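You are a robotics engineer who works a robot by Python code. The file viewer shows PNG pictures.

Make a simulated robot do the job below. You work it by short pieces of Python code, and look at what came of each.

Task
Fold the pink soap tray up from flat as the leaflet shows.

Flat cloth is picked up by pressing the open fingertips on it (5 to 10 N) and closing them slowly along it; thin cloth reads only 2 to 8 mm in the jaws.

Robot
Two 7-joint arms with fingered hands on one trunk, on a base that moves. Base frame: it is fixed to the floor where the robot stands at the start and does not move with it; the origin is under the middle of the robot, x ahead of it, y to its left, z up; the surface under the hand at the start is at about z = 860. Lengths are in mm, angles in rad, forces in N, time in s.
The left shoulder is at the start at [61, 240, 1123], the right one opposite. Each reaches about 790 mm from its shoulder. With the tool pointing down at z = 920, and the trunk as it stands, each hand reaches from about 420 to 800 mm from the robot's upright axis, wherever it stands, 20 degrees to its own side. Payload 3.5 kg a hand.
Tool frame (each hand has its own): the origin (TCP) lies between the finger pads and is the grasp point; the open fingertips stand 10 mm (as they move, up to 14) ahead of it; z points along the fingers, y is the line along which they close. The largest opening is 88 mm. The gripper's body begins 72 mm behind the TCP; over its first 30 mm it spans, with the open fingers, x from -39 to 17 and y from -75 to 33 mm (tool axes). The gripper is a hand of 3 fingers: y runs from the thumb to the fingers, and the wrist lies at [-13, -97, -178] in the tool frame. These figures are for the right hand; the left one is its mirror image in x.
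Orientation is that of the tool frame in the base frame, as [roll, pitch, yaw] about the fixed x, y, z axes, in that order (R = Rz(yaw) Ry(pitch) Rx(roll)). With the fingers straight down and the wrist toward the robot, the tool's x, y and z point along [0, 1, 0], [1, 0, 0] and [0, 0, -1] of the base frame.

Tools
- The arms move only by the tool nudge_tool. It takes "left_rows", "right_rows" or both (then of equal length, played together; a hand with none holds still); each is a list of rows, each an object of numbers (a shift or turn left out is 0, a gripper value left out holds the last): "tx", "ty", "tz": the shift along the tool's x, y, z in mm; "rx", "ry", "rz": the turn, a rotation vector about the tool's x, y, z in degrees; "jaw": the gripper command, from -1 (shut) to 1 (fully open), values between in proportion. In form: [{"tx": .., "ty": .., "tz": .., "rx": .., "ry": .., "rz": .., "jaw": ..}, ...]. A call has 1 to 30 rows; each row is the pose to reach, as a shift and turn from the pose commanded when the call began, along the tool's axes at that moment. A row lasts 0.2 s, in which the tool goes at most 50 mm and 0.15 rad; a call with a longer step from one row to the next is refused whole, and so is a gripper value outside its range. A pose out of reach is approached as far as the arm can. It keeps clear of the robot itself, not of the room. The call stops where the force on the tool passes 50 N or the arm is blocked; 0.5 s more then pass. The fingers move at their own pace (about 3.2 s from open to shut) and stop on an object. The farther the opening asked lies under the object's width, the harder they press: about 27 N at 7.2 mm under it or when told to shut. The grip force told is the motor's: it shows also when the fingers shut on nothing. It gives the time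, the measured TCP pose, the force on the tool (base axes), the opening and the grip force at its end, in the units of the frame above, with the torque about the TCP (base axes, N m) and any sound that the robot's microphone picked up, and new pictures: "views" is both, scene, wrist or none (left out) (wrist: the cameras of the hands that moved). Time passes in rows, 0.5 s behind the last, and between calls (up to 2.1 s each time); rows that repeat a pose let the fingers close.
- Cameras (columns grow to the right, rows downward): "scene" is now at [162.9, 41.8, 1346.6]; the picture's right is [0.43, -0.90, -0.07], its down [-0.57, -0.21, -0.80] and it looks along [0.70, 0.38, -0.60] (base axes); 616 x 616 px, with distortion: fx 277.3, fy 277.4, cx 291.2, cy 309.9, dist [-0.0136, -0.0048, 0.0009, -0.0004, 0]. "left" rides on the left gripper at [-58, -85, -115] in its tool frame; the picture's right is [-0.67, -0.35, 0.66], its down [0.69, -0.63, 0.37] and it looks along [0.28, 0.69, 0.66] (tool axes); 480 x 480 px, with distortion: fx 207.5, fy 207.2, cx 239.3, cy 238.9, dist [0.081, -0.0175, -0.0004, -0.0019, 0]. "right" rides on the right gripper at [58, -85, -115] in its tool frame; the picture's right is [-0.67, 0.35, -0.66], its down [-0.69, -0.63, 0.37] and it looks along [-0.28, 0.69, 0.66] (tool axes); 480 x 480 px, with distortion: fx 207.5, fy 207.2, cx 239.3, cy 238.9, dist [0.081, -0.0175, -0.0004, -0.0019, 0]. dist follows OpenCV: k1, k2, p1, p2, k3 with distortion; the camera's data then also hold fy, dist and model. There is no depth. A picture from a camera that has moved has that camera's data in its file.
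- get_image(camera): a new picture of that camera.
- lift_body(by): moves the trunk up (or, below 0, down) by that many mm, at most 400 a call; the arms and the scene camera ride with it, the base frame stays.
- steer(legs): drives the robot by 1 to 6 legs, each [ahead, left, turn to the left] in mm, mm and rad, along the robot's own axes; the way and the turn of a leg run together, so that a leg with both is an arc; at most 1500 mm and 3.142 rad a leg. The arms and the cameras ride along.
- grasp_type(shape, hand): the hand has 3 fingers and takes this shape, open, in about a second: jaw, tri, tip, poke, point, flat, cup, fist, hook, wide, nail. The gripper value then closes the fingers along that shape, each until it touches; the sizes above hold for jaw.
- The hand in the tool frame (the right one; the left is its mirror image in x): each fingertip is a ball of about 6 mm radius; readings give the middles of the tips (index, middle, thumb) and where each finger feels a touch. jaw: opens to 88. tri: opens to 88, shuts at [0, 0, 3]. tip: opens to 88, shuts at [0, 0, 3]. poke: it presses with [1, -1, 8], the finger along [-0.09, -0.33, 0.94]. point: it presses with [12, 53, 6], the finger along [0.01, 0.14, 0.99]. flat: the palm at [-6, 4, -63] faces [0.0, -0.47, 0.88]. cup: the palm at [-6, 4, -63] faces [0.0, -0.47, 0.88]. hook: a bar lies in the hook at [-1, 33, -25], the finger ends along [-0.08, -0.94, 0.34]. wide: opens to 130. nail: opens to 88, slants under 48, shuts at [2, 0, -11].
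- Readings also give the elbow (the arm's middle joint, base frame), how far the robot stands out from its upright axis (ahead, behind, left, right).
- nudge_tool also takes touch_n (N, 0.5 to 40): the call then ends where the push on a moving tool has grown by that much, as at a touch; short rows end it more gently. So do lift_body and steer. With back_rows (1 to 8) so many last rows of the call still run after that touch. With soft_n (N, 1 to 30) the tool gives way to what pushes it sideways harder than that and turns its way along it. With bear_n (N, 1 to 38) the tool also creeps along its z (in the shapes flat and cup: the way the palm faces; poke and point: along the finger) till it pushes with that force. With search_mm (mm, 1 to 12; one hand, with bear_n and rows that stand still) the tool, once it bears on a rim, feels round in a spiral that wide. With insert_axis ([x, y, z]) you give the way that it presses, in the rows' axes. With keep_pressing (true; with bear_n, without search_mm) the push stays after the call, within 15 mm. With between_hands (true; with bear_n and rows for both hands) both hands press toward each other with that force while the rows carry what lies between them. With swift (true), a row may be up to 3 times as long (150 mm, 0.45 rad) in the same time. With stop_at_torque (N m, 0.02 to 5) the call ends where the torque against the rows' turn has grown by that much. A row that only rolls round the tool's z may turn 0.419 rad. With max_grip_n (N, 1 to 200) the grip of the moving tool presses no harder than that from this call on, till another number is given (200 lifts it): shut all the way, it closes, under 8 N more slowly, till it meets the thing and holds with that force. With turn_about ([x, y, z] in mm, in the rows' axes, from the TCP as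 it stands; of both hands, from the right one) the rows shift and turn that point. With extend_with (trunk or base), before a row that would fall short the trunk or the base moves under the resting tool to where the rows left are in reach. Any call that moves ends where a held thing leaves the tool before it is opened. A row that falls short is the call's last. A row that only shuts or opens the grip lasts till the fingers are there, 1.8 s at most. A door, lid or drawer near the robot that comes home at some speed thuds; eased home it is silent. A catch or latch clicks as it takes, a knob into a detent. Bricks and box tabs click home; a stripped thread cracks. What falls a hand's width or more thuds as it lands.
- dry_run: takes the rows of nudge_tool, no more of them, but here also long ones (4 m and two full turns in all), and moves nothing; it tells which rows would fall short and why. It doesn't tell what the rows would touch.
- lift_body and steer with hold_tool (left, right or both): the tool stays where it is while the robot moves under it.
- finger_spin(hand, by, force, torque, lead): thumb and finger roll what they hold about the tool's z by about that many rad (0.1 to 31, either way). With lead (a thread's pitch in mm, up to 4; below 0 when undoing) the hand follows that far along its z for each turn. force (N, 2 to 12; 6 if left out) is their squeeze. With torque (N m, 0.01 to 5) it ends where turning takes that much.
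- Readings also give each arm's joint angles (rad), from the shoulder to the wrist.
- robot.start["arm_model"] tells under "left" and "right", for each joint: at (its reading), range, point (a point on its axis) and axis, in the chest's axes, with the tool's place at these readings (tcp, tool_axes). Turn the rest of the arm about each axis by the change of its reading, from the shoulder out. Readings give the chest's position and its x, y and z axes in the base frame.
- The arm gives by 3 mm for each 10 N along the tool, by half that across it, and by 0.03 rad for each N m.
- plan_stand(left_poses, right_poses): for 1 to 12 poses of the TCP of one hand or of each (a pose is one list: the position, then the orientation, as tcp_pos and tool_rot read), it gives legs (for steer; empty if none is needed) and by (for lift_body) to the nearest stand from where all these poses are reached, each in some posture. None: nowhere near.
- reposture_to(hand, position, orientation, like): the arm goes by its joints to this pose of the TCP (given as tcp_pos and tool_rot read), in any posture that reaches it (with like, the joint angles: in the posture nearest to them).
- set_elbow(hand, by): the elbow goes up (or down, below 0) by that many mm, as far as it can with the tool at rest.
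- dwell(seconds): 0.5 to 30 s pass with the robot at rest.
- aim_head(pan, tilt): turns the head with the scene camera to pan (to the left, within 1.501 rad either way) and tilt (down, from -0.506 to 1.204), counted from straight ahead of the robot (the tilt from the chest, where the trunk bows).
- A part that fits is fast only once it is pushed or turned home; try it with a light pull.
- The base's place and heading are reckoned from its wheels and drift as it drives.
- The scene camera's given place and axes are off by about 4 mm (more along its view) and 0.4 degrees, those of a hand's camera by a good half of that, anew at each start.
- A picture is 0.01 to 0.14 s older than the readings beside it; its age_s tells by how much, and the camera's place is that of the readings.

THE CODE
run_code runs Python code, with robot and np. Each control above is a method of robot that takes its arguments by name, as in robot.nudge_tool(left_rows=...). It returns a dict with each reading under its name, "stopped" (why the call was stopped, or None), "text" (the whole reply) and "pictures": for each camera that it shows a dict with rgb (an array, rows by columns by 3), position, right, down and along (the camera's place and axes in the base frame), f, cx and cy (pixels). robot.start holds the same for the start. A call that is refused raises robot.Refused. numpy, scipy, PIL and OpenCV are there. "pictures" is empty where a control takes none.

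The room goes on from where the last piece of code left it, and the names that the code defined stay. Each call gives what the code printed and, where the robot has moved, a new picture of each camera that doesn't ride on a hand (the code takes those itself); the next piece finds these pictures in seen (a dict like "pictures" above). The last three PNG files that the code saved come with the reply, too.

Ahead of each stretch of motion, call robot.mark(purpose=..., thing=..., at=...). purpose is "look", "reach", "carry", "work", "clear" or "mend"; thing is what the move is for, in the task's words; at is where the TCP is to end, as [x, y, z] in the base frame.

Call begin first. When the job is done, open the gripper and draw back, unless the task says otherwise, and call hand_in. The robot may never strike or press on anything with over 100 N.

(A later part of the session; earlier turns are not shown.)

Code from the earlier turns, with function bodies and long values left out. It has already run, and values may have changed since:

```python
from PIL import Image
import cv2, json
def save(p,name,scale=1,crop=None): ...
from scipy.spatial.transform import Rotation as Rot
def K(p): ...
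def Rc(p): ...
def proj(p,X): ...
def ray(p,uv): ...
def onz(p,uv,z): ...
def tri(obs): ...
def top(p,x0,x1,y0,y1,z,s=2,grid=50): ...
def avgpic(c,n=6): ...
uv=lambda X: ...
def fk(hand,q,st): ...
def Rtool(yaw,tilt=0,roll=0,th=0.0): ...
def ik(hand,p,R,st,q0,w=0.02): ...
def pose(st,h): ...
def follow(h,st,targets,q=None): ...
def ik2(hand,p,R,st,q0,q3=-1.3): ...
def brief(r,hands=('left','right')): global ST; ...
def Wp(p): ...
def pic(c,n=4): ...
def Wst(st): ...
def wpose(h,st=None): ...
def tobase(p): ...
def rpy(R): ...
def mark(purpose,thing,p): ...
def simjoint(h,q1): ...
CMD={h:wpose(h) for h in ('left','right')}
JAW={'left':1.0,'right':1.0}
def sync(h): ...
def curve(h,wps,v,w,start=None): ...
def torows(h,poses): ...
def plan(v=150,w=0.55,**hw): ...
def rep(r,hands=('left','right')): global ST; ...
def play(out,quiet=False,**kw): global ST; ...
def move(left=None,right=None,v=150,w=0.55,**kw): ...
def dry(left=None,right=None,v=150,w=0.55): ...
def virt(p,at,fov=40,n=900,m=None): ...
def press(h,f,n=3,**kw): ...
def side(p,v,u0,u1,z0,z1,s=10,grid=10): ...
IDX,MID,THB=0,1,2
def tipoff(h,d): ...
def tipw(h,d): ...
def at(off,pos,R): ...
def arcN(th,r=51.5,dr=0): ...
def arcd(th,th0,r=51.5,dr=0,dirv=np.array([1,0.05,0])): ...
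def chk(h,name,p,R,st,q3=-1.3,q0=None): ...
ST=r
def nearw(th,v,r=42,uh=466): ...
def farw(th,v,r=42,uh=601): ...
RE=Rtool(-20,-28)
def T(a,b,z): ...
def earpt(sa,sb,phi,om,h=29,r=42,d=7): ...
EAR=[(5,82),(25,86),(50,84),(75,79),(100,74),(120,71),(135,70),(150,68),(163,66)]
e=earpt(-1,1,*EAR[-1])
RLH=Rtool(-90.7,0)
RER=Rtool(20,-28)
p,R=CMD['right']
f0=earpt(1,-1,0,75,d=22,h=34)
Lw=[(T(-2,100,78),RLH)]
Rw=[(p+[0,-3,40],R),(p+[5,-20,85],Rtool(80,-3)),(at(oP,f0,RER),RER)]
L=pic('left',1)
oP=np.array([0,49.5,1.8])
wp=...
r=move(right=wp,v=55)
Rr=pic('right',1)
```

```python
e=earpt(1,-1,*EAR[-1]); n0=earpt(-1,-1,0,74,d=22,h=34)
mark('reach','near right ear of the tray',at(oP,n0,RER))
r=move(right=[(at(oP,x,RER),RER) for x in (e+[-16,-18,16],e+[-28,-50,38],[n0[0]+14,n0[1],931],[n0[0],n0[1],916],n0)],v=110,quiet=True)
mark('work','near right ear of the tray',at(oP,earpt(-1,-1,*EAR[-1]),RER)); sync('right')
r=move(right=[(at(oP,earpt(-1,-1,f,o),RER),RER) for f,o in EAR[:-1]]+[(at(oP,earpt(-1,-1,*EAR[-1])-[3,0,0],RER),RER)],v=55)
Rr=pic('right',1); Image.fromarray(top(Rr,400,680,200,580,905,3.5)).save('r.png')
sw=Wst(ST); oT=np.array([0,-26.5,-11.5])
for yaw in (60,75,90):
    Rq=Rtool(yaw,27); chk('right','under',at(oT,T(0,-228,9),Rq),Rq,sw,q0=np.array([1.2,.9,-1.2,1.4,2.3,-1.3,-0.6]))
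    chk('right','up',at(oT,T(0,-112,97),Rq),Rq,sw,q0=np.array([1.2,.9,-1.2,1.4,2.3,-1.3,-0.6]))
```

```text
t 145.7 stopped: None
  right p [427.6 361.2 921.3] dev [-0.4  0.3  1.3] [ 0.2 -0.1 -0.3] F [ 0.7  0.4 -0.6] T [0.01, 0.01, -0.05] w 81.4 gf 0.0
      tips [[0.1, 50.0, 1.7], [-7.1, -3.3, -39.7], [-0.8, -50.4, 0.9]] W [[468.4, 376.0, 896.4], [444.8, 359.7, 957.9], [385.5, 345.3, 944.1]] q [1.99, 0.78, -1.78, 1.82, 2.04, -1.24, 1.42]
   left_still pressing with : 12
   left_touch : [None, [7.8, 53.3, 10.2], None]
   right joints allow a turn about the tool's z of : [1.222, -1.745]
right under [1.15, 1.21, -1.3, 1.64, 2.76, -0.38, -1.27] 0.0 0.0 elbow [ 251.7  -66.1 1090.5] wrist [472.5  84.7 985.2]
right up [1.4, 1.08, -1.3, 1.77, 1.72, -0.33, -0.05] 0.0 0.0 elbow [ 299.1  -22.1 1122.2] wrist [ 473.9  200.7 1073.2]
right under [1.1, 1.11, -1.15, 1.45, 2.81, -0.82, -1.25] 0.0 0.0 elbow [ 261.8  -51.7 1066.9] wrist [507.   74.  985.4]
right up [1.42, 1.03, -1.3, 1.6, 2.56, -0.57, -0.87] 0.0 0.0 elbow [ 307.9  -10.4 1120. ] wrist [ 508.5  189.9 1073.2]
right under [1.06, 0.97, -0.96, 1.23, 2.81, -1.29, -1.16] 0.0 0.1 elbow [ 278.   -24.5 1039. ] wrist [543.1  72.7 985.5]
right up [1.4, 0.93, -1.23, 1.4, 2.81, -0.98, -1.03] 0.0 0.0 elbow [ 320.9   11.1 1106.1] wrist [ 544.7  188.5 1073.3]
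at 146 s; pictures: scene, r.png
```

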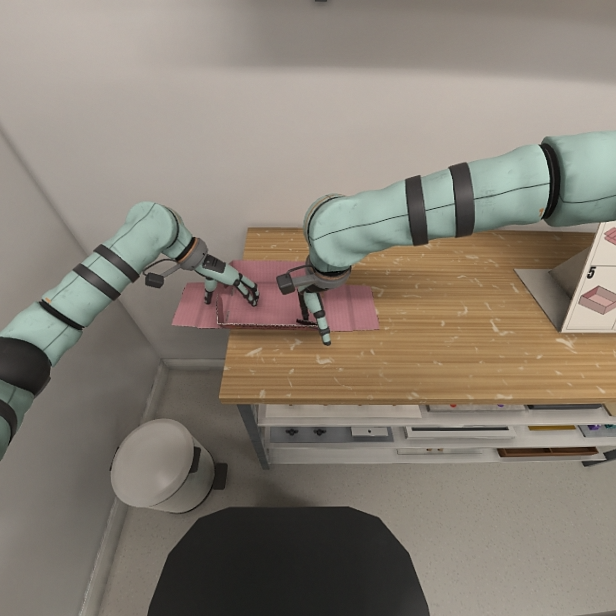

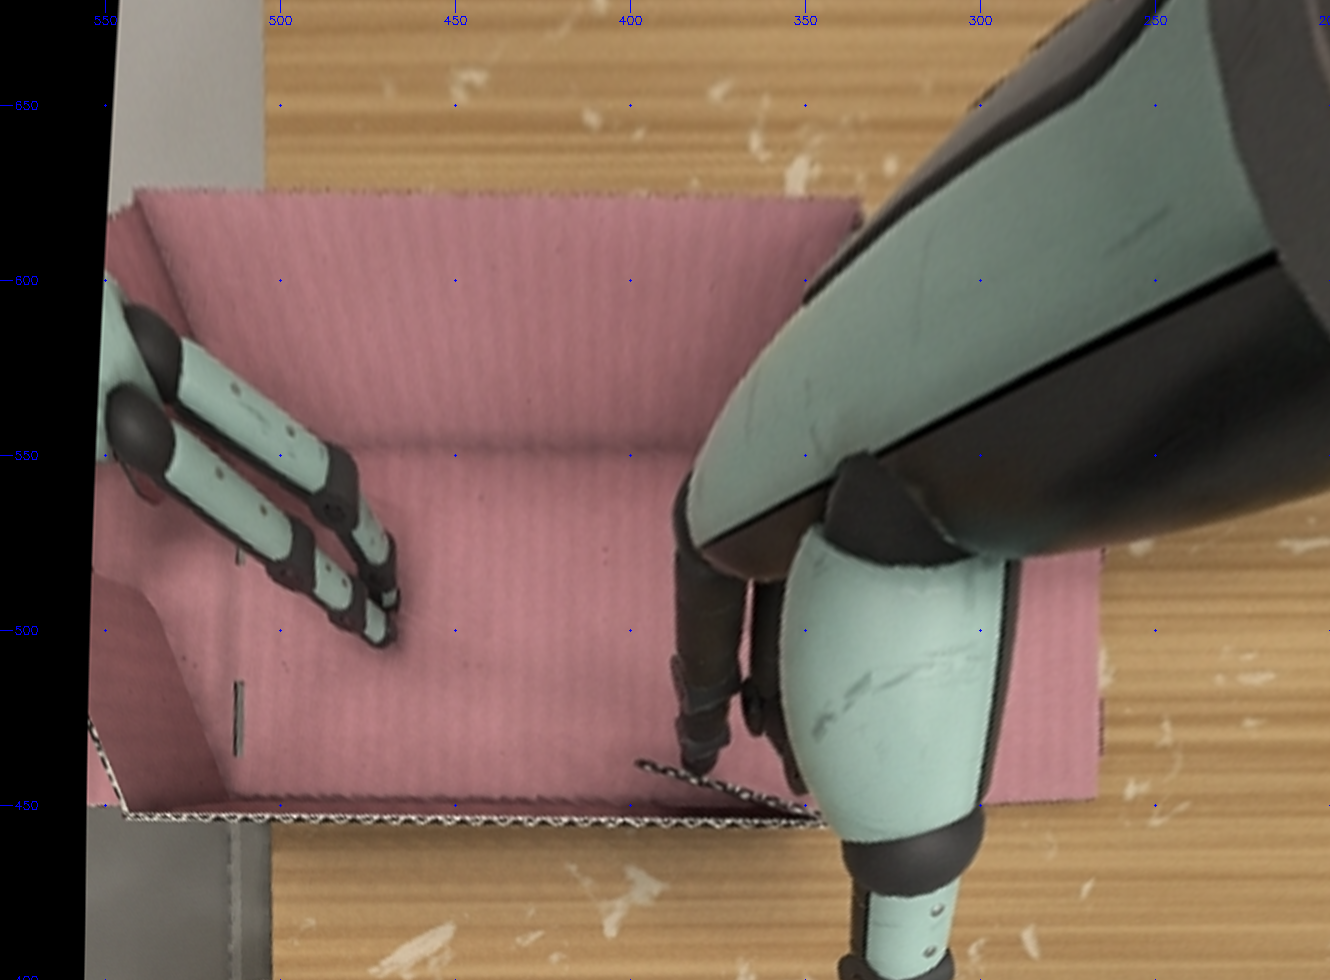

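```python
e=earpt(-1,-1,*EAR[-1]); sync('right')
for yaw in (70,88):
    RU=Rtool(yaw,27)
    wp=[(at(oP,x,RER),RER) for x in (e+[18,-12,14],e+[34,-42,42])]+[(at(oT,T(0,-232,30),RU),RU,-0.1)]
    dry(right=wp)
    dry(right=wp+[(at(oT,T(0,-205,9),RU),RU),(at(oT,T(0,-112,97),RU),RU)])
for h,s in (('right',-1),('left',1)):
  for tilt,b,z in ((45,190,40),(45,135,72),(20,85,50),(0,100,35)):
    for yaw in (75,90):
        chk(h,f'{yaw} {tilt}',T(0,s*b,z),Rtool(-s*yaw,tilt),sw,q3=-0.8,q0=np.array([1.0,.9,-.8,1.4,2.3,-1.3,-0.6]))
```

```text
20 rows: every row is in reach
right fingertips at the last pose, as now bent (base frame): [[484.0, 391.0, 913.0], [482.0, 325.0, 927.0], [472.0, 303.0, 869.0]]
22 rows: every row is in reach
right fingertips at the last pose, as now bent (base frame): [[459.0, 508.0, 979.0], [456.0, 443.0, 993.0], [447.0, 420.0, 936.0]]
23 rows: every row is in reach
right fingertips at the last pose, as now bent (base frame): [[461.0, 390.0, 913.0], [479.0, 327.0, 927.0], [477.0, 303.0, 869.0]]
25 rows: every row is in reach
right fingertips at the last pose, as now bent (base frame): [[436.0, 508.0, 979.0], [454.0, 445.0, 993.0], [451.0, 420.0, 936.0]]
right 75 45 [0.76, 0.96, -0.65, 1.44, 2.81, -0.99, -1.27] 0.0 0.0 elbow [226.8 -45.6 989.2] wrist [493.   57.9 957.3]
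right 90 45 [0.85, 0.76, -0.48, 1.13, 2.81, -1.56, -1.06] 0.0 0.1 elbow [261.3   2.6 972. ] wrist [543.6  54.5 957.4]
right 75 45 [0.9, 0.98, -0.8, 1.55, 2.79, -0.77, -1.27] 0.0 0.0 elbow [ 250.9  -39.  1013. ] wrist [493.7 112.8 989.2]
right 90 45 [0.95, 0.79, -0.64, 1.26, 2.81, -1.32, -1.09] 0.0 0.0 elbow [277.    4.2 992.8] wrist [544.4 109.5 989.3]
right 75 20 [1.06, 0.81, -0.8, 1.58, 1.98, -0.97, -0.39] 0.0 0.0 elbow [ 294.9    9.7 1018.4] wrist [ 505.3  203.7 1043.9]
right 90 20 [1.14, 0.74, -0.8, 1.36, 2.31, -1.25, -0.69] 0.0 0.0 elbow [ 312.2   34.6 1024.1] wrist [ 545.   201.8 1043.9]
right 75 0 [1.17, 0.72, -0.8, 1.5, 1.86, -1.39, -0.07] 0.0 0.0 elbow [ 317.8   41.7 1029. ] wrist [ 519.4  241.8 1072.8]
right 90 0 [1.21, 0.67, -0.8, 1.36, 2.06, -1.53, -0.36] 0.0 0.0 elbow [ 327.1   58.2 1034.2] wrist [ 544.9  241.8 1072.8]
left 75 45 [0.72, 0.91, -0.44, 1.24, 2.81, -1.32, -1.15] 0.0 0.1 elbow [212.6 848.7 978. ] wrist [497.7 819.4 957.5]
left 90 45 [0.89, 0.69, -0.23, 0.88, 2.81, -1.96, -0.91] 0.1 0.2 elbow [262.8 792.8 973.1] wrist [548.2 822.7 957.7]
left 75 45 [0.81, 0.97, -0.61, 1.42, 2.81, -1.06, -1.18] 0.0 0.0 elbow [ 224.6  854.8 1002.1] wrist [497.1 764.5 989.4]
left 90 45 [0.9, 0.75, -0.42, 1.11, 2.81, -1.66, -0.96] 0.0 0.1 elbow [262.5 802.7 982.9] wrist [547.6 767.8 989.5]
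left 75 20 [1.04, 0.94, -0.8, 1.53, 2.22, -1.02, -0.6] 0.0 0.0 elbow [ 267.8  831.8 1035.1] wrist [ 507.5  673.6 1043.9]
left 90 20 [1.12, 0.85, -0.8, 1.31, 2.48, -1.36, -0.81] 0.0 0.0 elbow [ 290.4  804.1 1036.4] wrist [ 547.2  675.5 1043.9]
left 75 0 [1.14, 0.86, -0.8, 1.49, 2.0, -1.38, -0.23] 0.0 0.0 elbow [ 292.1  805.3 1042.6] wrist [ 521.9  635.5 1072.8]
left 90 0 [1.18, 0.8, -0.8, 1.34, 2.19, -1.56, -0.49] 0.0 0.0 elbow [ 304.8  786.9 1044.9] wrist [ 547.4  635.6 1072.8]
at 146 s; pictures: scene
```

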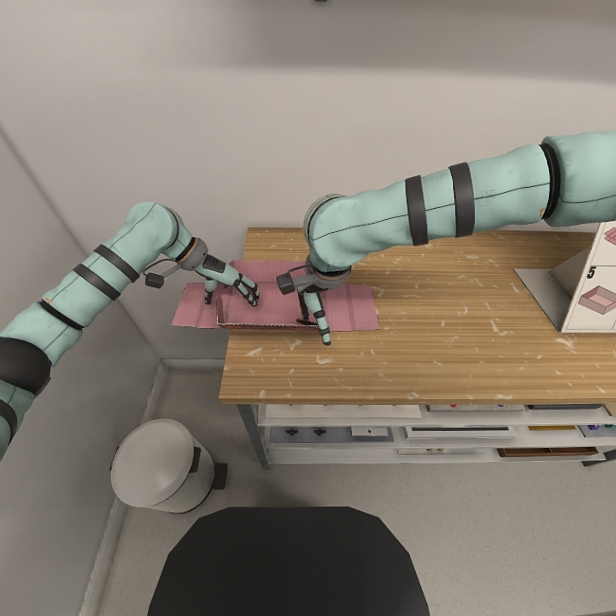

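```python
RU=Rtool(86,25)
mark('reach','right end wall of the tray',at(oT,T(0,-203,10.5),RU))
wp=[(at(oP,x,RER),RER) for x in (e+[18,-12,14],e+[34,-42,42])]+[(at(oT,T(0,-234,50),Rtool(78,20)),Rtool(78,20),-0.1),(at(oT,T(0,-232,18),RU),RU)]
r=move(right=wp,v=130)
sync('left'); p,R=CMD['left']; pm=p.copy(); CMD['left']=(p-[0,0,3.0],R)
Rs=R@Rot.from_euler('x',-7.3,degrees=True).as_matrix()
mark('work','tip the tray to lift its right end flap',pm+[0,0,-1.5])
r=move(left=[(pm+[0,0,0.5],R),(pm+[0,0.5,-1.5],Rs)],v=12,w=0.12)
S=pic('scene',1); save(virt(S,[530,430,880],50,1200,700),'s.png')
Rr=pic('right',1); save(virt(Rr,T(0,-212,15),60,1000,800),'r.png')
```

```text
t 150.1 stopped: None
  right p [532.9 234.6 880.1] dev [ 0.2 -0.9  1.3] [-0.  -0.3  0.1] F [0.7 0.4 0.8] T [-0.03, -0.01, -0.02] w 40.6 gf 0.1
      tips [[0.3, 25.6, -10.1], [-7.6, -3.4, -39.8], [0.1, -26.6, -11.1]] W [[533.8, 253.5, 900.1], [539.0, 214.2, 914.8], [530.9, 205.9, 878.9]] q [1.0, 0.99, -0.84, 1.33, 2.66, -1.24, -1.04]
   left_still pressing with : 12
   left_touch : [None, [7.2, 52.6, 10.2], None]
   right joints allow a turn about the tool's z of : [0.873, -1.222]
t 151.8 stopped: None
  left p [530.9 534.9 867.4] dev [-0.  -0.7 -1. ] [ 1.5  0.4 -0.2] F [-0.   0.4  0.2] T [0.04, -0.01, -0.02] w 86.1 gf 0.0
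      tips [[-5.0, 49.9, 1.7], [9.9, 49.8, 4.2], [-1.0, -51.7, 0.5]] W [[525.2, 485.2, 871.9], [540.1, 484.8, 869.3], [530.5, 586.1, 860.5]] q [1.0, 0.68, -0.54, 1.33, 2.12, -1.66, -0.54]
   left_touch : [None, None, [-0.3, -50.6, 7.4]]
   left joints allow a turn about the tool's z of : [3.491, -2.443]
at 152 s; pictures: scene, s.png, r.png
```

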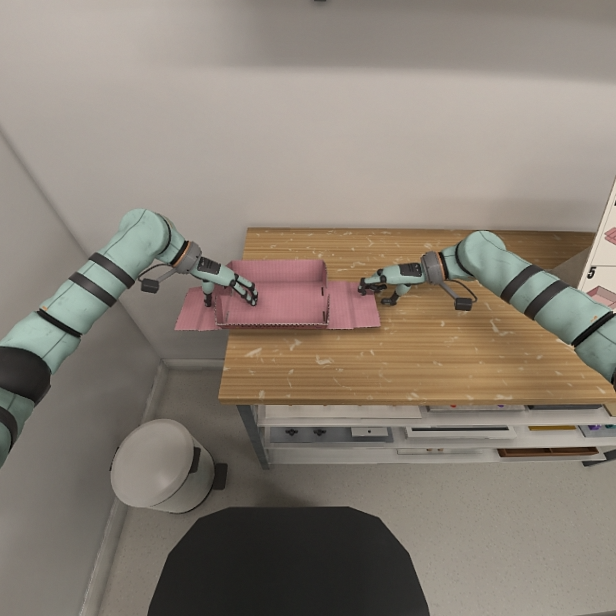

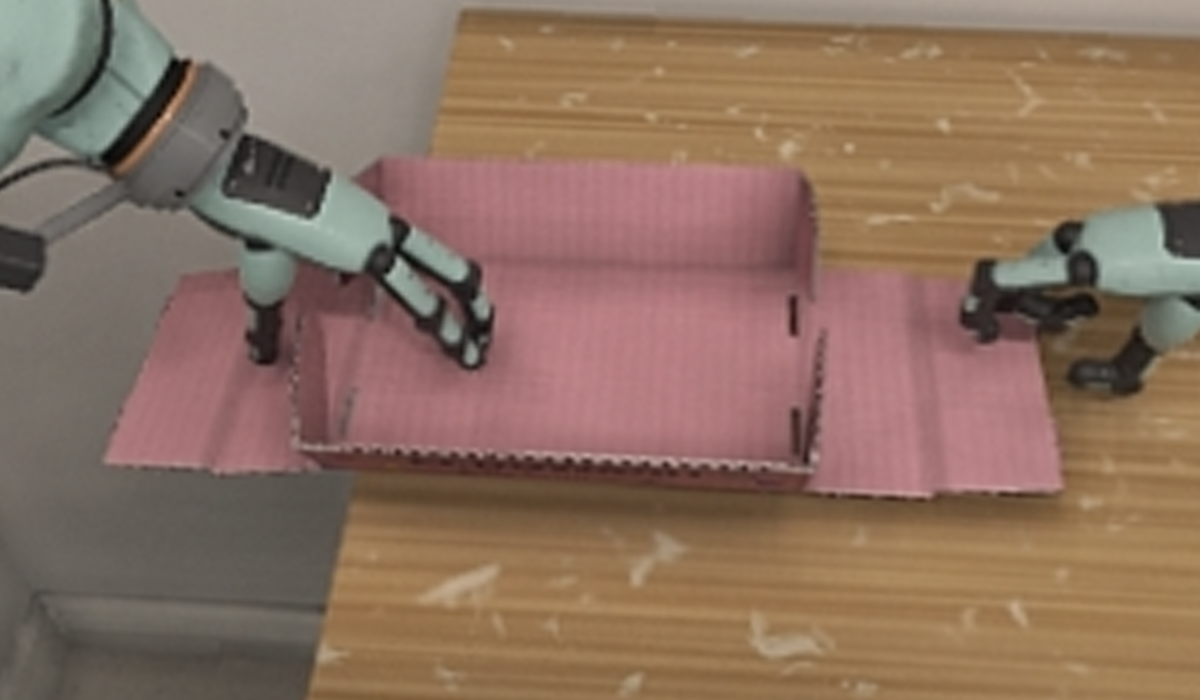

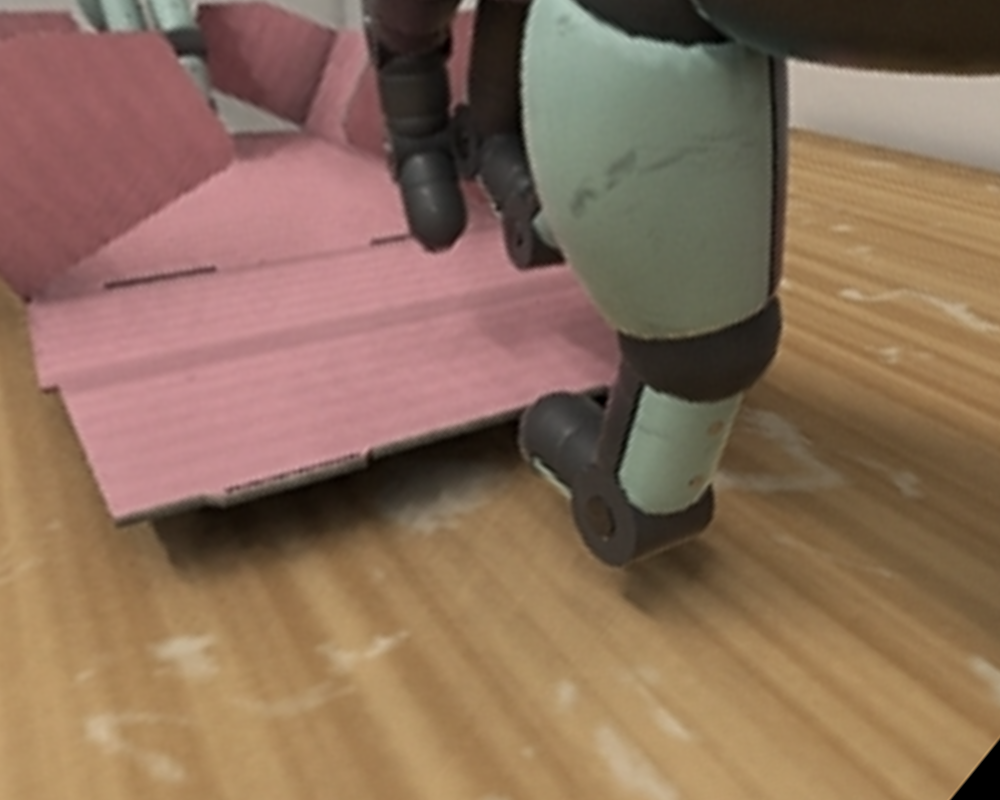

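```python
Vv=virt(Rr,T(0,-212,15),60,1000,800)
def onplane(p,uv,ax,val):
    d=ray(p,uv); o=np.array(p['position']); return o+d*((val-o[ax])/d[:,ax])[:,None]
print(onplane(Vv,[(116,519),(450,428)],1,226.8), onplane(Vv,[(116,519)],0,470.3))
print(onplane(Vv,[(40,388)],1,281.5),onplane(Vv,[(28,300)],1,335))
```

```text
[[467.2 226.8 872.5]
 [521.1 226.8 872.1]] [[470.3 375.5 777.2]]
[[461.3 281.5 870.6]] [[462.8 335.  869.7]]
at 152 s; pictures: none, as the robot has not moved
```

```python
sync('left'); sync('right'); p,R=CMD['left']; oT=tipoff('right',THB)
Rs2=R@Rot.from_euler('x',-2.8,degrees=True).as_matrix()
r=move(left=[(p+[0,0,0.8],Rs2)],right=[(at(oT,T(0,-226,9.8),RU),RU)],v=20,w=0.1)
Rr=pic('right',1); Vv=virt(Rr,T(0,-212,15),70,1000,800); save(Vv,'r.png')
S=pic('scene',1); save(virt(S,[530,430,880],50,1200,700),'s.png')
```

```text
t 153.6 stopped: None
  left p [531.5 534.  868.6] dev [ 0.6 -0.9  0.4] [ 0.1 -0.2 -0.1] F [-0.4  0.1 -0.1] T [0.04, -0.01, 0.0] w 76.7 gf 0.0
      tips [[-5.0, 49.9, 1.7], [9.9, 49.8, 4.2], [-1.1, -47.7, 1.1]] W [[525.7, 484.6, 875.4], [540.6, 484.1, 872.9], [531.1, 580.9, 859.4]] q [0.98, 0.67, -0.52, 1.32, 2.15, -1.66, -0.57]
  right p [532.5 242.3 870.6] dev [-0.4  0.8 -0.4] [-0.4 -0.   0.2] F [0.8 0.6 0.4] T [-0.01, 0.01, -0.01] w 40.2 gf 0.1
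      tips [[0.3, 25.6, -10.1], [-7.6, -3.4, -39.8], [0.1, -26.6, -11.1]] W [[533.4, 261.3, 890.4], [538.7, 222.2, 905.4], [530.5, 213.5, 869.6]] q [0.96, 0.94, -0.77, 1.33, 2.57, -1.26, -0.99]
   left_touch : [None, None, [-1.1, -48.2, 7.2]]
   left joints allow a turn about the tool's z of : [3.491, -2.443]
   right joints allow a turn about the tool's z of : [0.698, -3.491]
at 154 s; pictures: scene, r.png, s.png
```

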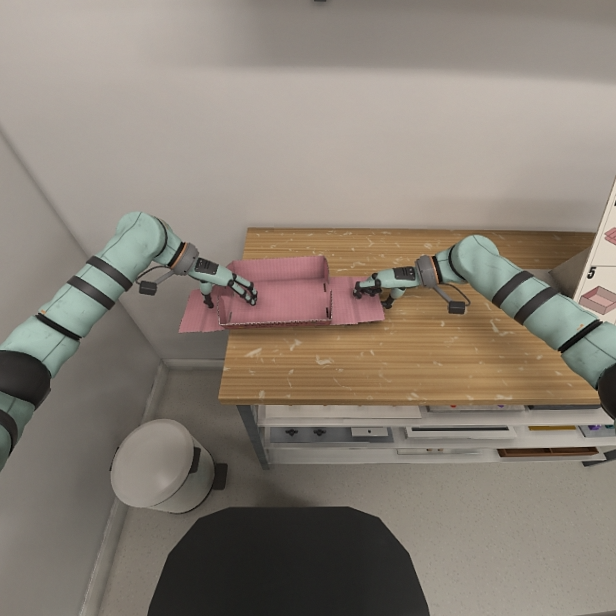

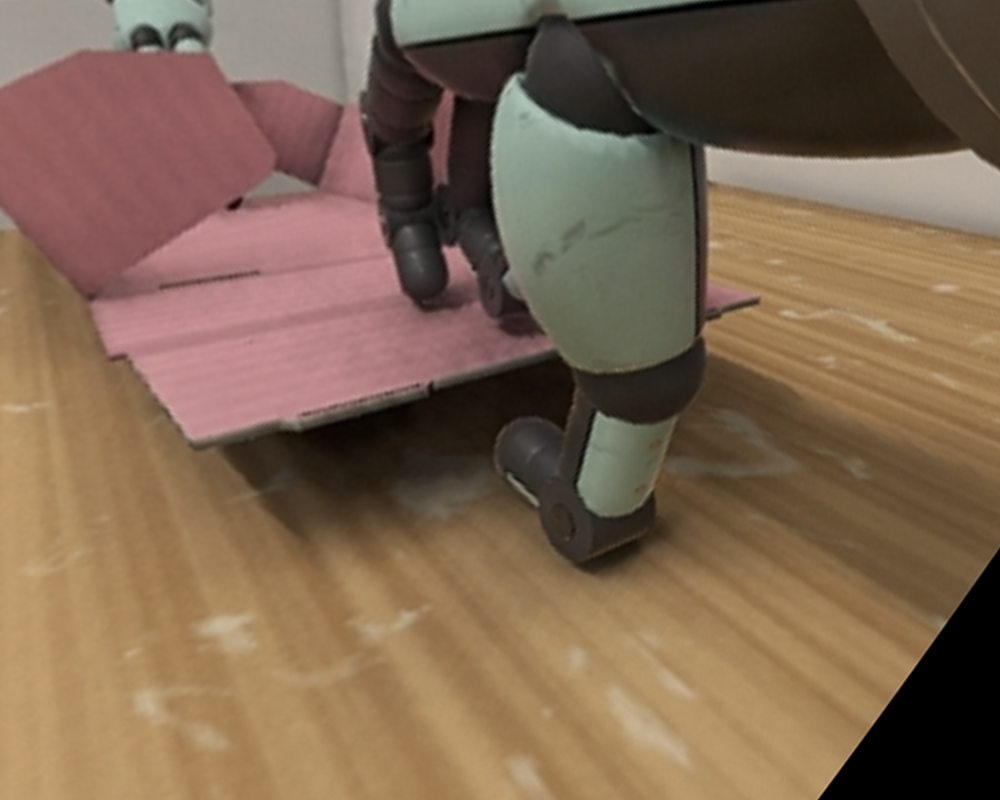

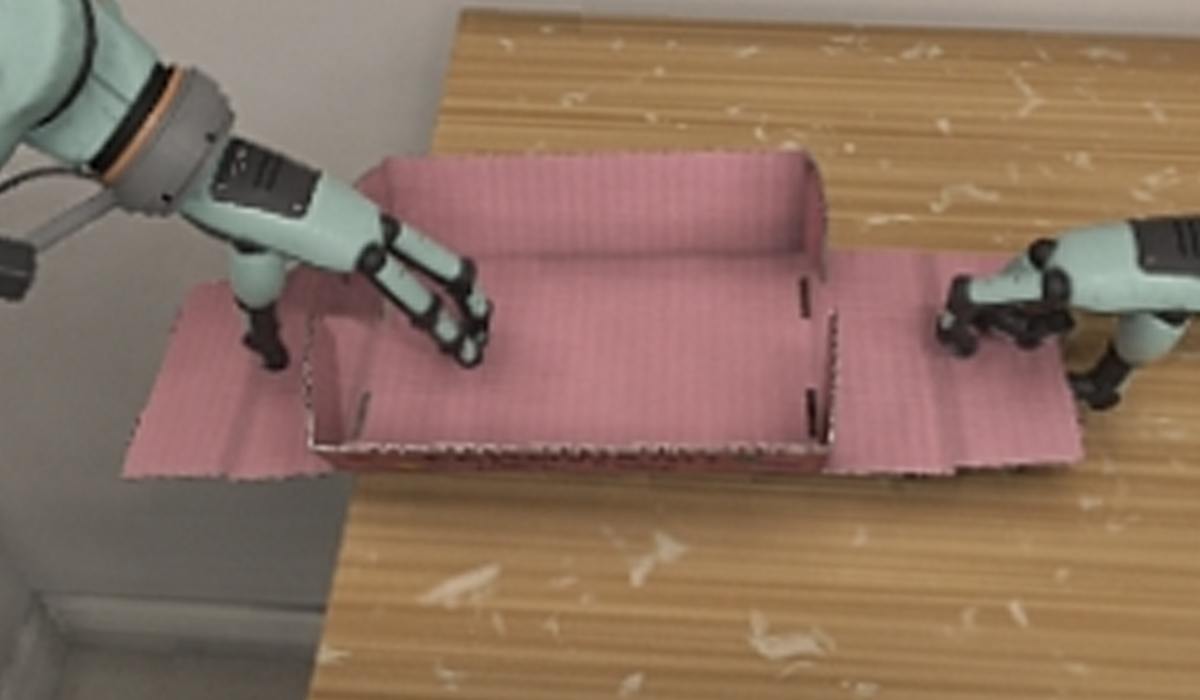

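```python
Vs=virt(S,[530,430,880],50,1200,700)
print(tri([(Vv,(193,442)),(Vs,(1083,459))]))
for z in (882,884,886):
    X=onz(Vv,[(193,442),(759,298)],z); print(X,np.linalg.norm(X[0]-X[1]))
```

```text
(array([476.2, 222.1, 885.8]), [array([ 7.8, -8.3]), array([0.7, 3.8])])
[[475.4 227.5 882. ]
 [606.  228.7 882. ]] 130.52990644734038
[[475.1 223.7 884. ]
 [600.9 224.8 884. ]] 125.81763545646174
[[474.7 219.8 886. ]
 [595.8 220.9 886. ]] 121.105364465583
at 154 s; pictures: none, as the robot has not moved
```

```python
mark('reach','right end wall of the tray',at(oT,[534,230,872],RU))
r=move(right=[(at(oT,[534,230.5,872],RU),RU)],v=30)
mark('work','hold the floor of the tray down',[532,530,871])
sync('left')
r=move(left=[([531.5,533,873],Rtool(-90.5,4)),([532,528,874],Rtool(-90.5,-2))],v=15,w=0.15,quiet=True)
r=move(left=[([532,528,867],)],v=15,touch_n=4,quiet=True)
press('left',12,2)
Rr=pic('right',1); Vv=virt(Rr,T(0,-212,15),70,1000,800); save(Vv,'r.png')
L=pic('left',1); Image.fromarray(top(L,400,680,200,680,861.5,3)).save('l.png')
S=pic('scene',2); Image.fromarray(top(S,400,680,200,680,861.5,3)).save('s.png')
```

```text
t 155.6 stopped: None
  right p [536.2 260.7 873.5] dev [0.1 1.5 0.3] [-0.4 -0.   0.2] F [-0.4 -0.5  0. ] T [0.02, -0.01, 0.03] w 40.2 gf 0.1
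      tips [[0.3, 25.6, -10.1], [-7.6, -3.4, -39.8], [0.1, -26.6, -11.1]] W [[537.1, 279.8, 893.3], [542.4, 240.6, 908.3], [534.2, 232.0, 872.5]] q [0.98, 0.91, -0.78, 1.33, 2.53, -1.23, -0.96]
   left_touch : [None, None, [-1.2, -45.5, 7.4]]
   right joints allow a turn about the tool's z of : [0.698, -3.491]
t 159.5 stopped: None
  left p [532.5 528.3 871.6] dev [ 1.1 -0.  -0.6] [-0.5 -0.1 -0. ] F [-1.3  3.   8.7] T [-0.4, -0.06, -0.04] w 85.9 gf 0.2
      tips [[-5.0, 49.9, 1.7], [9.6, 50.4, 3.6], [0.2, -49.9, 1.5]] W [[527.3, 478.4, 869.0], [541.9, 477.9, 867.2], [532.9, 578.2, 871.0]] q [1.08, 0.68, -0.63, 1.36, 2.05, -1.69, -0.42]
   left_mean force : [-0.54, 1.45, 7.84]
   left_still pressing with : 12
   left_touch : [None, [7.3, 52.7, 8.8], None]
   right_mean force : [0.52, 0.16, -0.2]
   right_touch : [None, None, [4.4, -23.2, -17.9]]
   left joints allow a turn about the tool's z of : [1.92, -2.443]
at 159 s; pictures: scene, r.png, l.png, s.png
```

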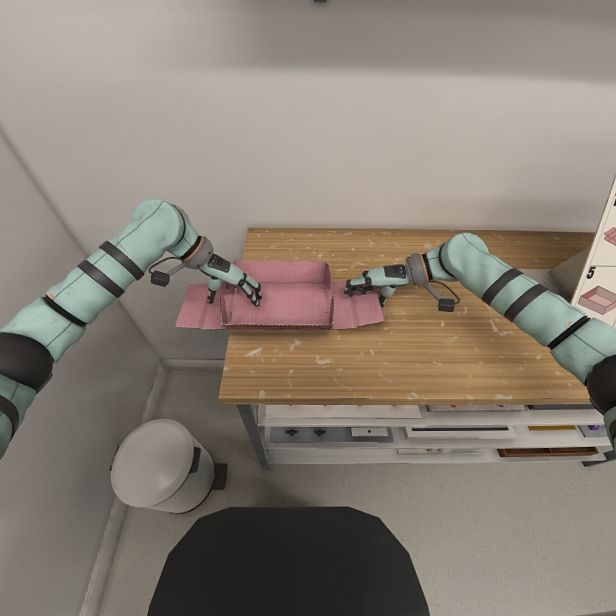

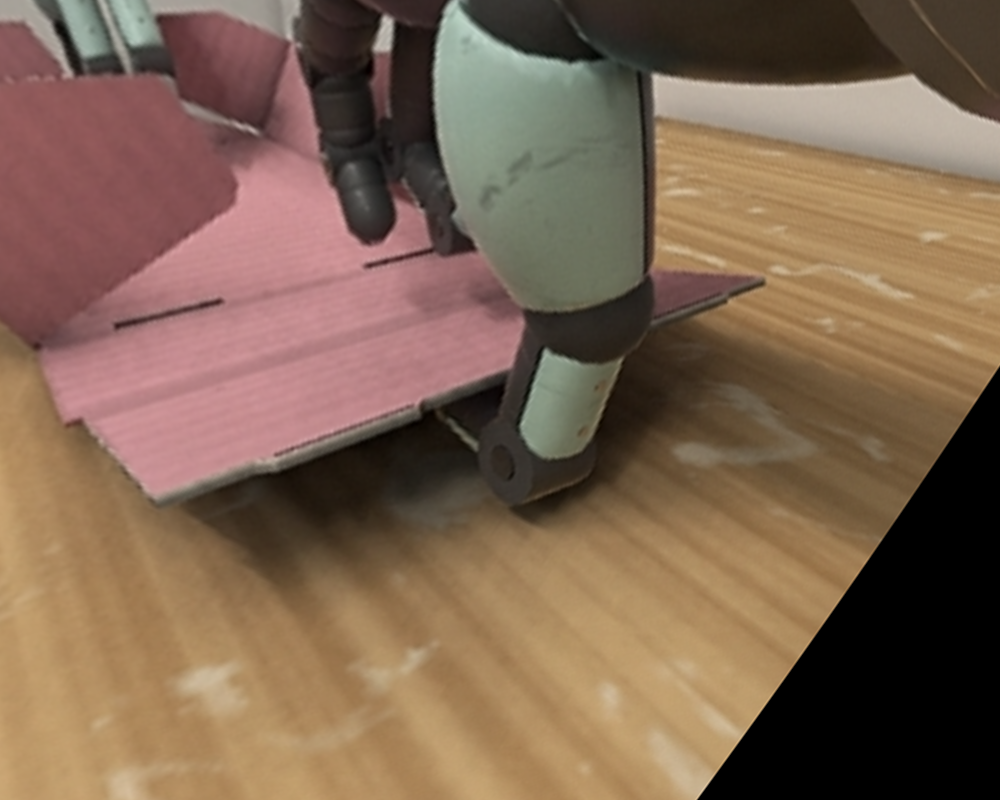

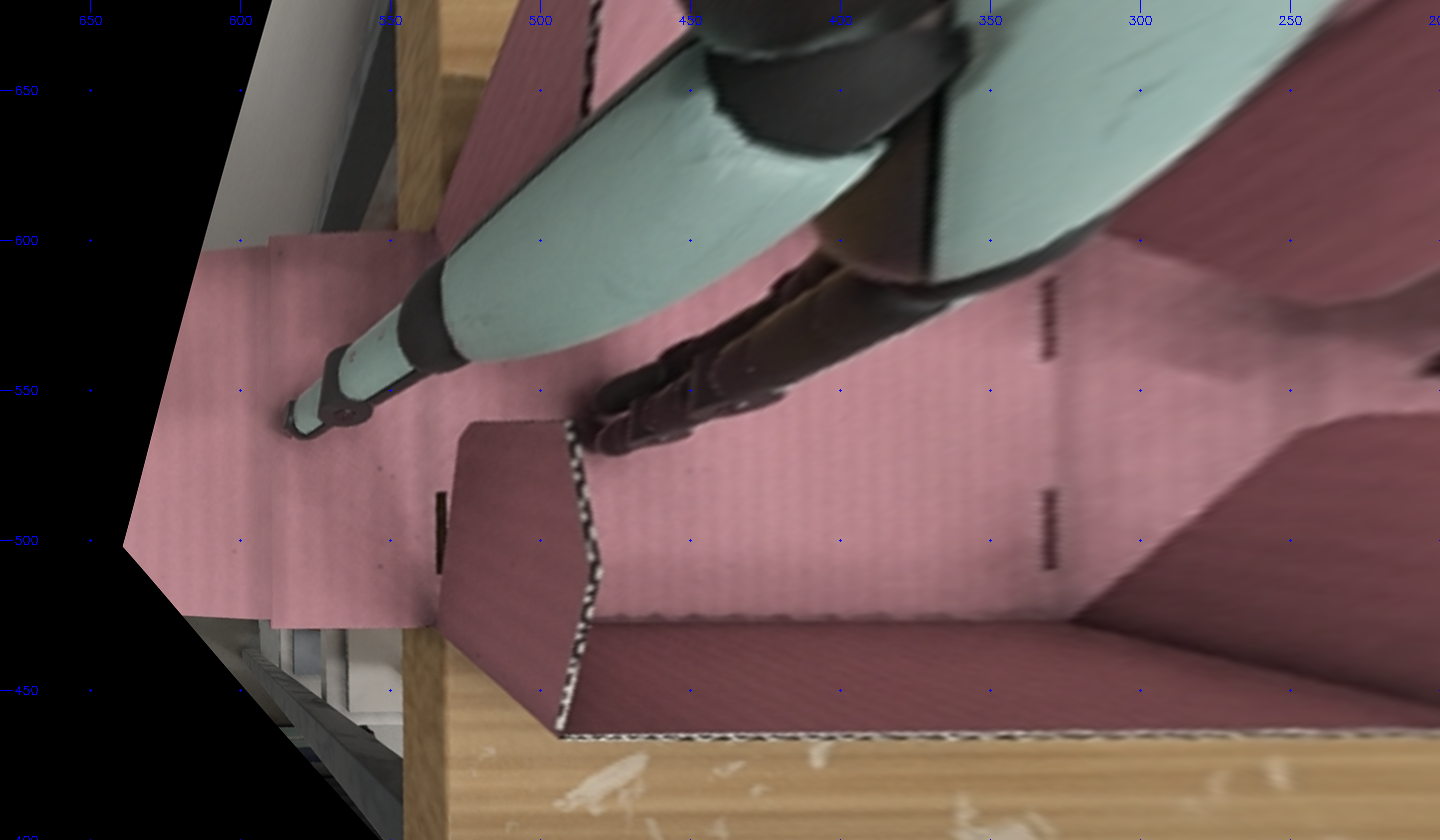

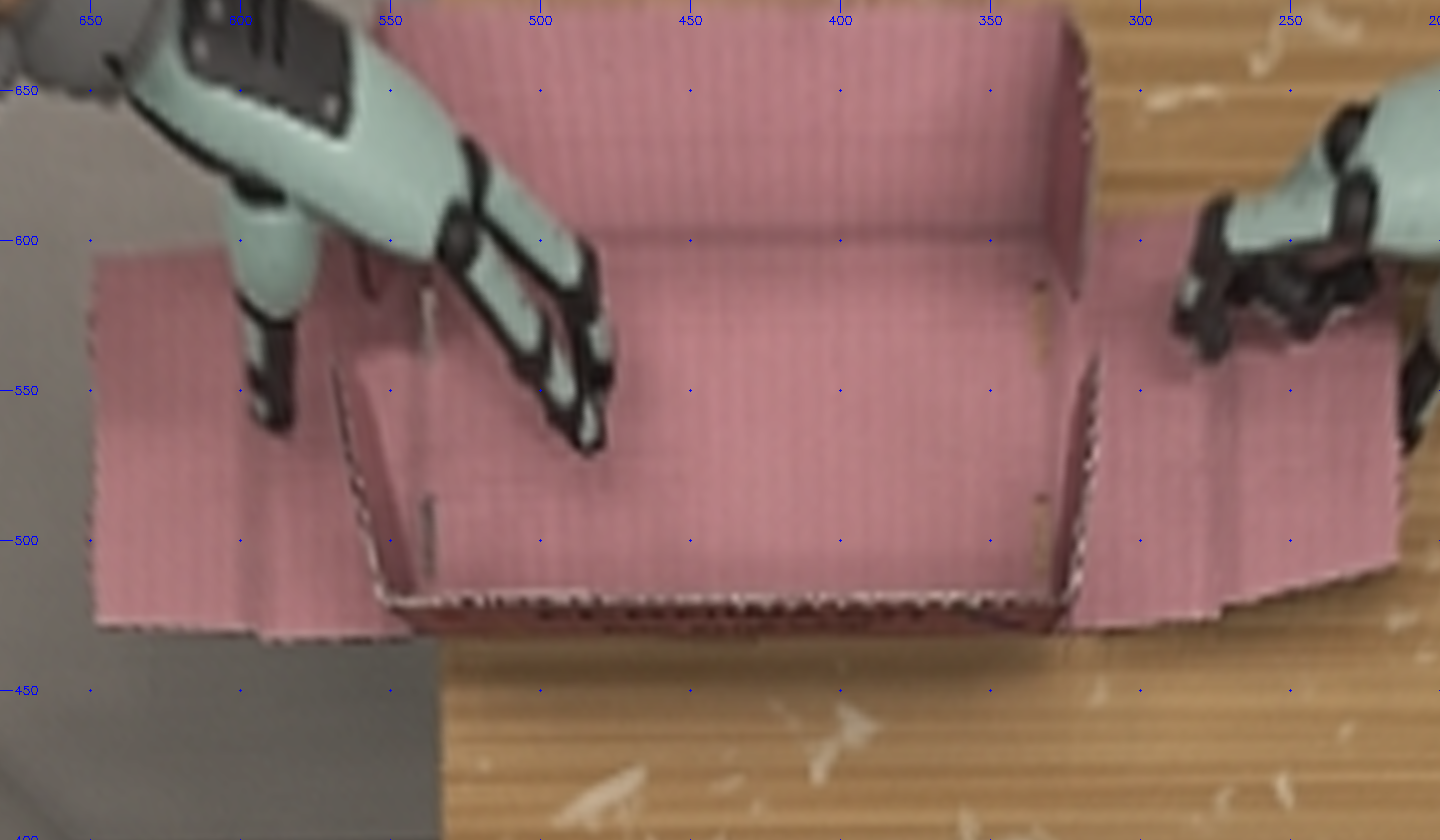

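```python
TC=np.array([536,431.5,860.]); TA=0.4
def endpt(sb,psi,r,d=7,a=0):
    t=np.radians(psi); return T(a,sb*(105.5+r*np.cos(t)+d*np.sin(t)),1+r*np.sin(t)-d*np.cos(t))
def front(p,u,v0,v1,z0,z1,s=6,grid=10,gam=0.8):
    vs=v1-np.arange(int((v1-v0)*s))/s; zs=z1-np.arange(int((z1-z0)*s))/s
    Zz,Vv_=np.meshgrid(zs,vs,indexing='ij')
    q=proj(p,np.c_[np.full(Zz.size,u),Vv_.ravel(),Zz.ravel()]).astype(np.float32)
    im=cv2.remap(np.array(p['rgb']).astype(np.uint8),q[:,0].reshape(Zz.shape),q[:,1].reshape(Zz.shape),cv2.INTER_CUBIC)
    im=(255*(im/255.)**gam).astype(np.uint8)
    for v in range(int(np.ceil(v0/grid)*grid),int(v1),grid):
        cv2.putText(im,str(v),(int((v1-v)*s)-12,12),0,0.4,(0,0,255),1)
        for z in range(int(np.ceil(z0/grid)*grid),int(z1),grid): cv2.circle(im,(int((v1-v)*s),int((z1-z)*s)),1,(0,0,255),-1); cv2.putText(im,str(z),(0,int((z1-z)*s)+4),0,0.4,(0,0,255),1)
    return im
sync('right')
mark('work','right end wall of the tray',at(oT,endpt(-1,96,88),RU))
wp=[(at(oT,endpt(-1,s,r_),RU),RU) for s,r_ in ((20,93),(32,91),(45,90),(60,89),(75,88),(88,88),(96,88))]
r=move(right=wp,v=55)
S=pic('scene',2); save(virt(S,[530,360,900],32,1000,800),'s.png')
Rr=pic('right',1); save(virt(Rr,T(-20,-105,55),75,1000,900),'r.png')
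L=pic('left',1); save(virt(L,T(0,-105,55),40,1000,900),'l.png')
```

```text
t 163.2 stopped: None
  right p [537.7 357.2 951.4] dev [-1.2  0.3  1. ] [ 0.1 -0.1  0.2] F [-0.5 -0.7  0.9] T [-0.02, -0.01, -0.01] w 40.0 gf 0.0
      tips [[0.3, 25.6, -10.1], [-7.6, -3.4, -39.8], [1.7, -27.0, -11.2]] W [[538.6, 376.1, 971.4], [543.9, 336.8, 986.0], [534.0, 328.2, 950.1]] q [1.19, 0.83, -0.86, 1.43, 2.4, -1.09, -0.7]
   left_still pressing with : 12
   left_touch : [None, [6.7, 52.8, 9.0], None]
   right_touch : [None, None, [-1.8, -22.5, -4.2]]
   right joints allow a turn about the tool's z of : [0.524, -1.396]
at 163 s; pictures: scene, s.png, r.png, l.png
```

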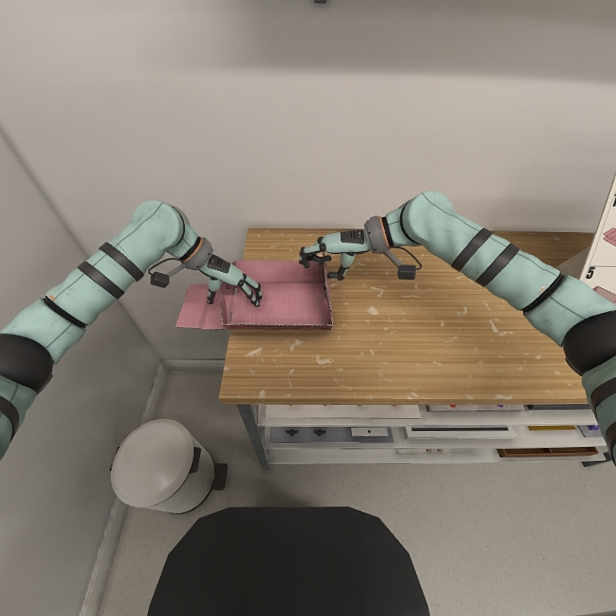

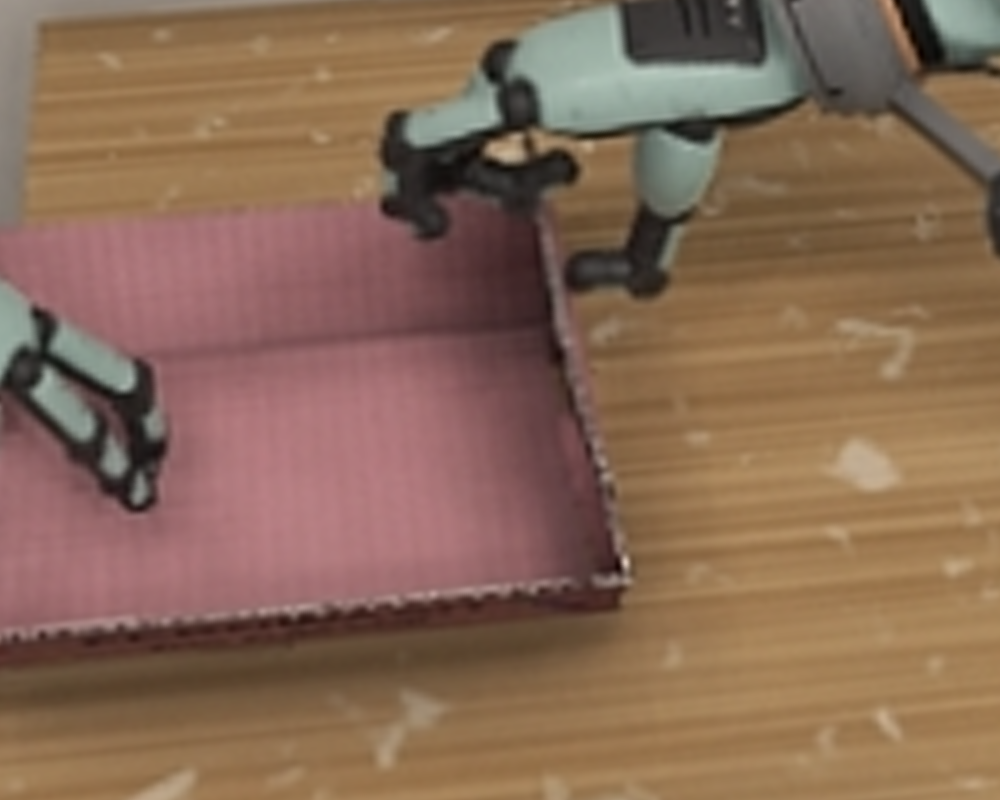

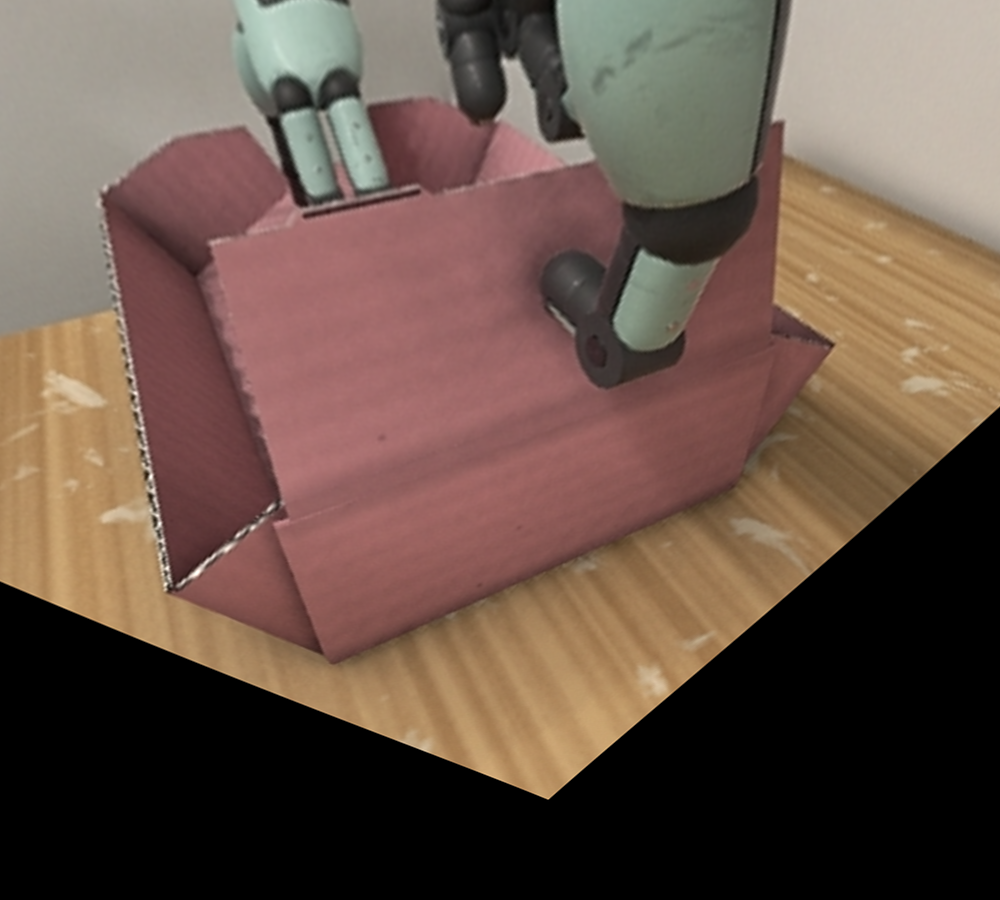

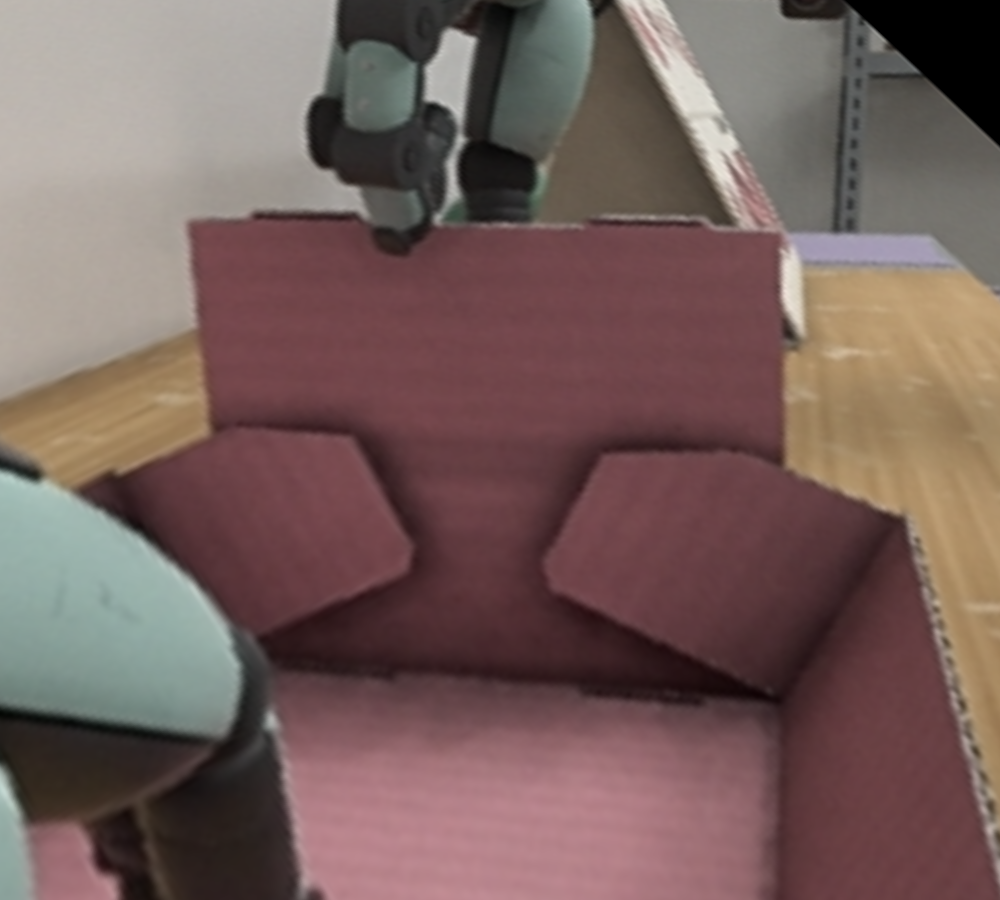

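```python
VL=virt(L,T(0,-105,55),40,1000,900); VR=virt(Rr,T(-20,-105,55),75,1000,900)
def Ti(X): return (np.array(X)-TC)@Rot.from_euler('z',TA,degrees=True).as_matrix()
for n,a,b in (('near wall top corner',(906,518),(168,590)),('inner tip near',(782,234),(210,242)),('inner tip far',(190,223),(784,122)),('base near corner',(777,695),(332,662)),('far wall top corner',(115,474),(834,344))):
    X,e=tri([(VL,a),(VR,b)]); print(n,Ti(X),e)
print('outer top near',Ti(onplane(VR,[(274,522)],0,T(-66,-105,0)[0])))
print('ears',Ti(onplane(VL,[(745,451),(603,454),(543,570),(235,428),(350,435),(414,550)],1,330)))
print('left near corner',Ti(onplane(VR,[(103,192)],1,534)))
Image.fromarray(top(L,400,680,200,680,861.5,3)).save('l.png')
```

```text
near wall top corner [ -89.2 -102.5   46.1] [array([13.7, -2.3]), array([15.5, -3.2])]
inner tip near [-60.9 -83.8 104.7] [array([12.1,  1. ]), array([13.6, -3.8])]
inner tip far [ 61.6 -86.  105. ] [array([-0.2, -0.6]), array([-0.3,  0.6])]
base near corner [ -65.2 -106.     2.3] [array([13.9,  1. ]), array([11.5, -5. ])]
far wall top corner [  90.5 -101.7   45.3] [array([0.8, 1.1]), array([ 0.7, -0.9])]
outer top near [[ -66.6 -192.1  152.9]]
ears [[ -53.1 -101.1   58.4]
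 [ -23.3 -101.3   56.2]
 [ -10.4 -101.4   29.2]
 [  60.6 -101.9   57.8]
 [  33.3 -101.7   57.5]
 [  19.  -101.6   31.8]]
left near corner [[-89.7 103.1  46.5]]
at 163 s; pictures: l.png
```

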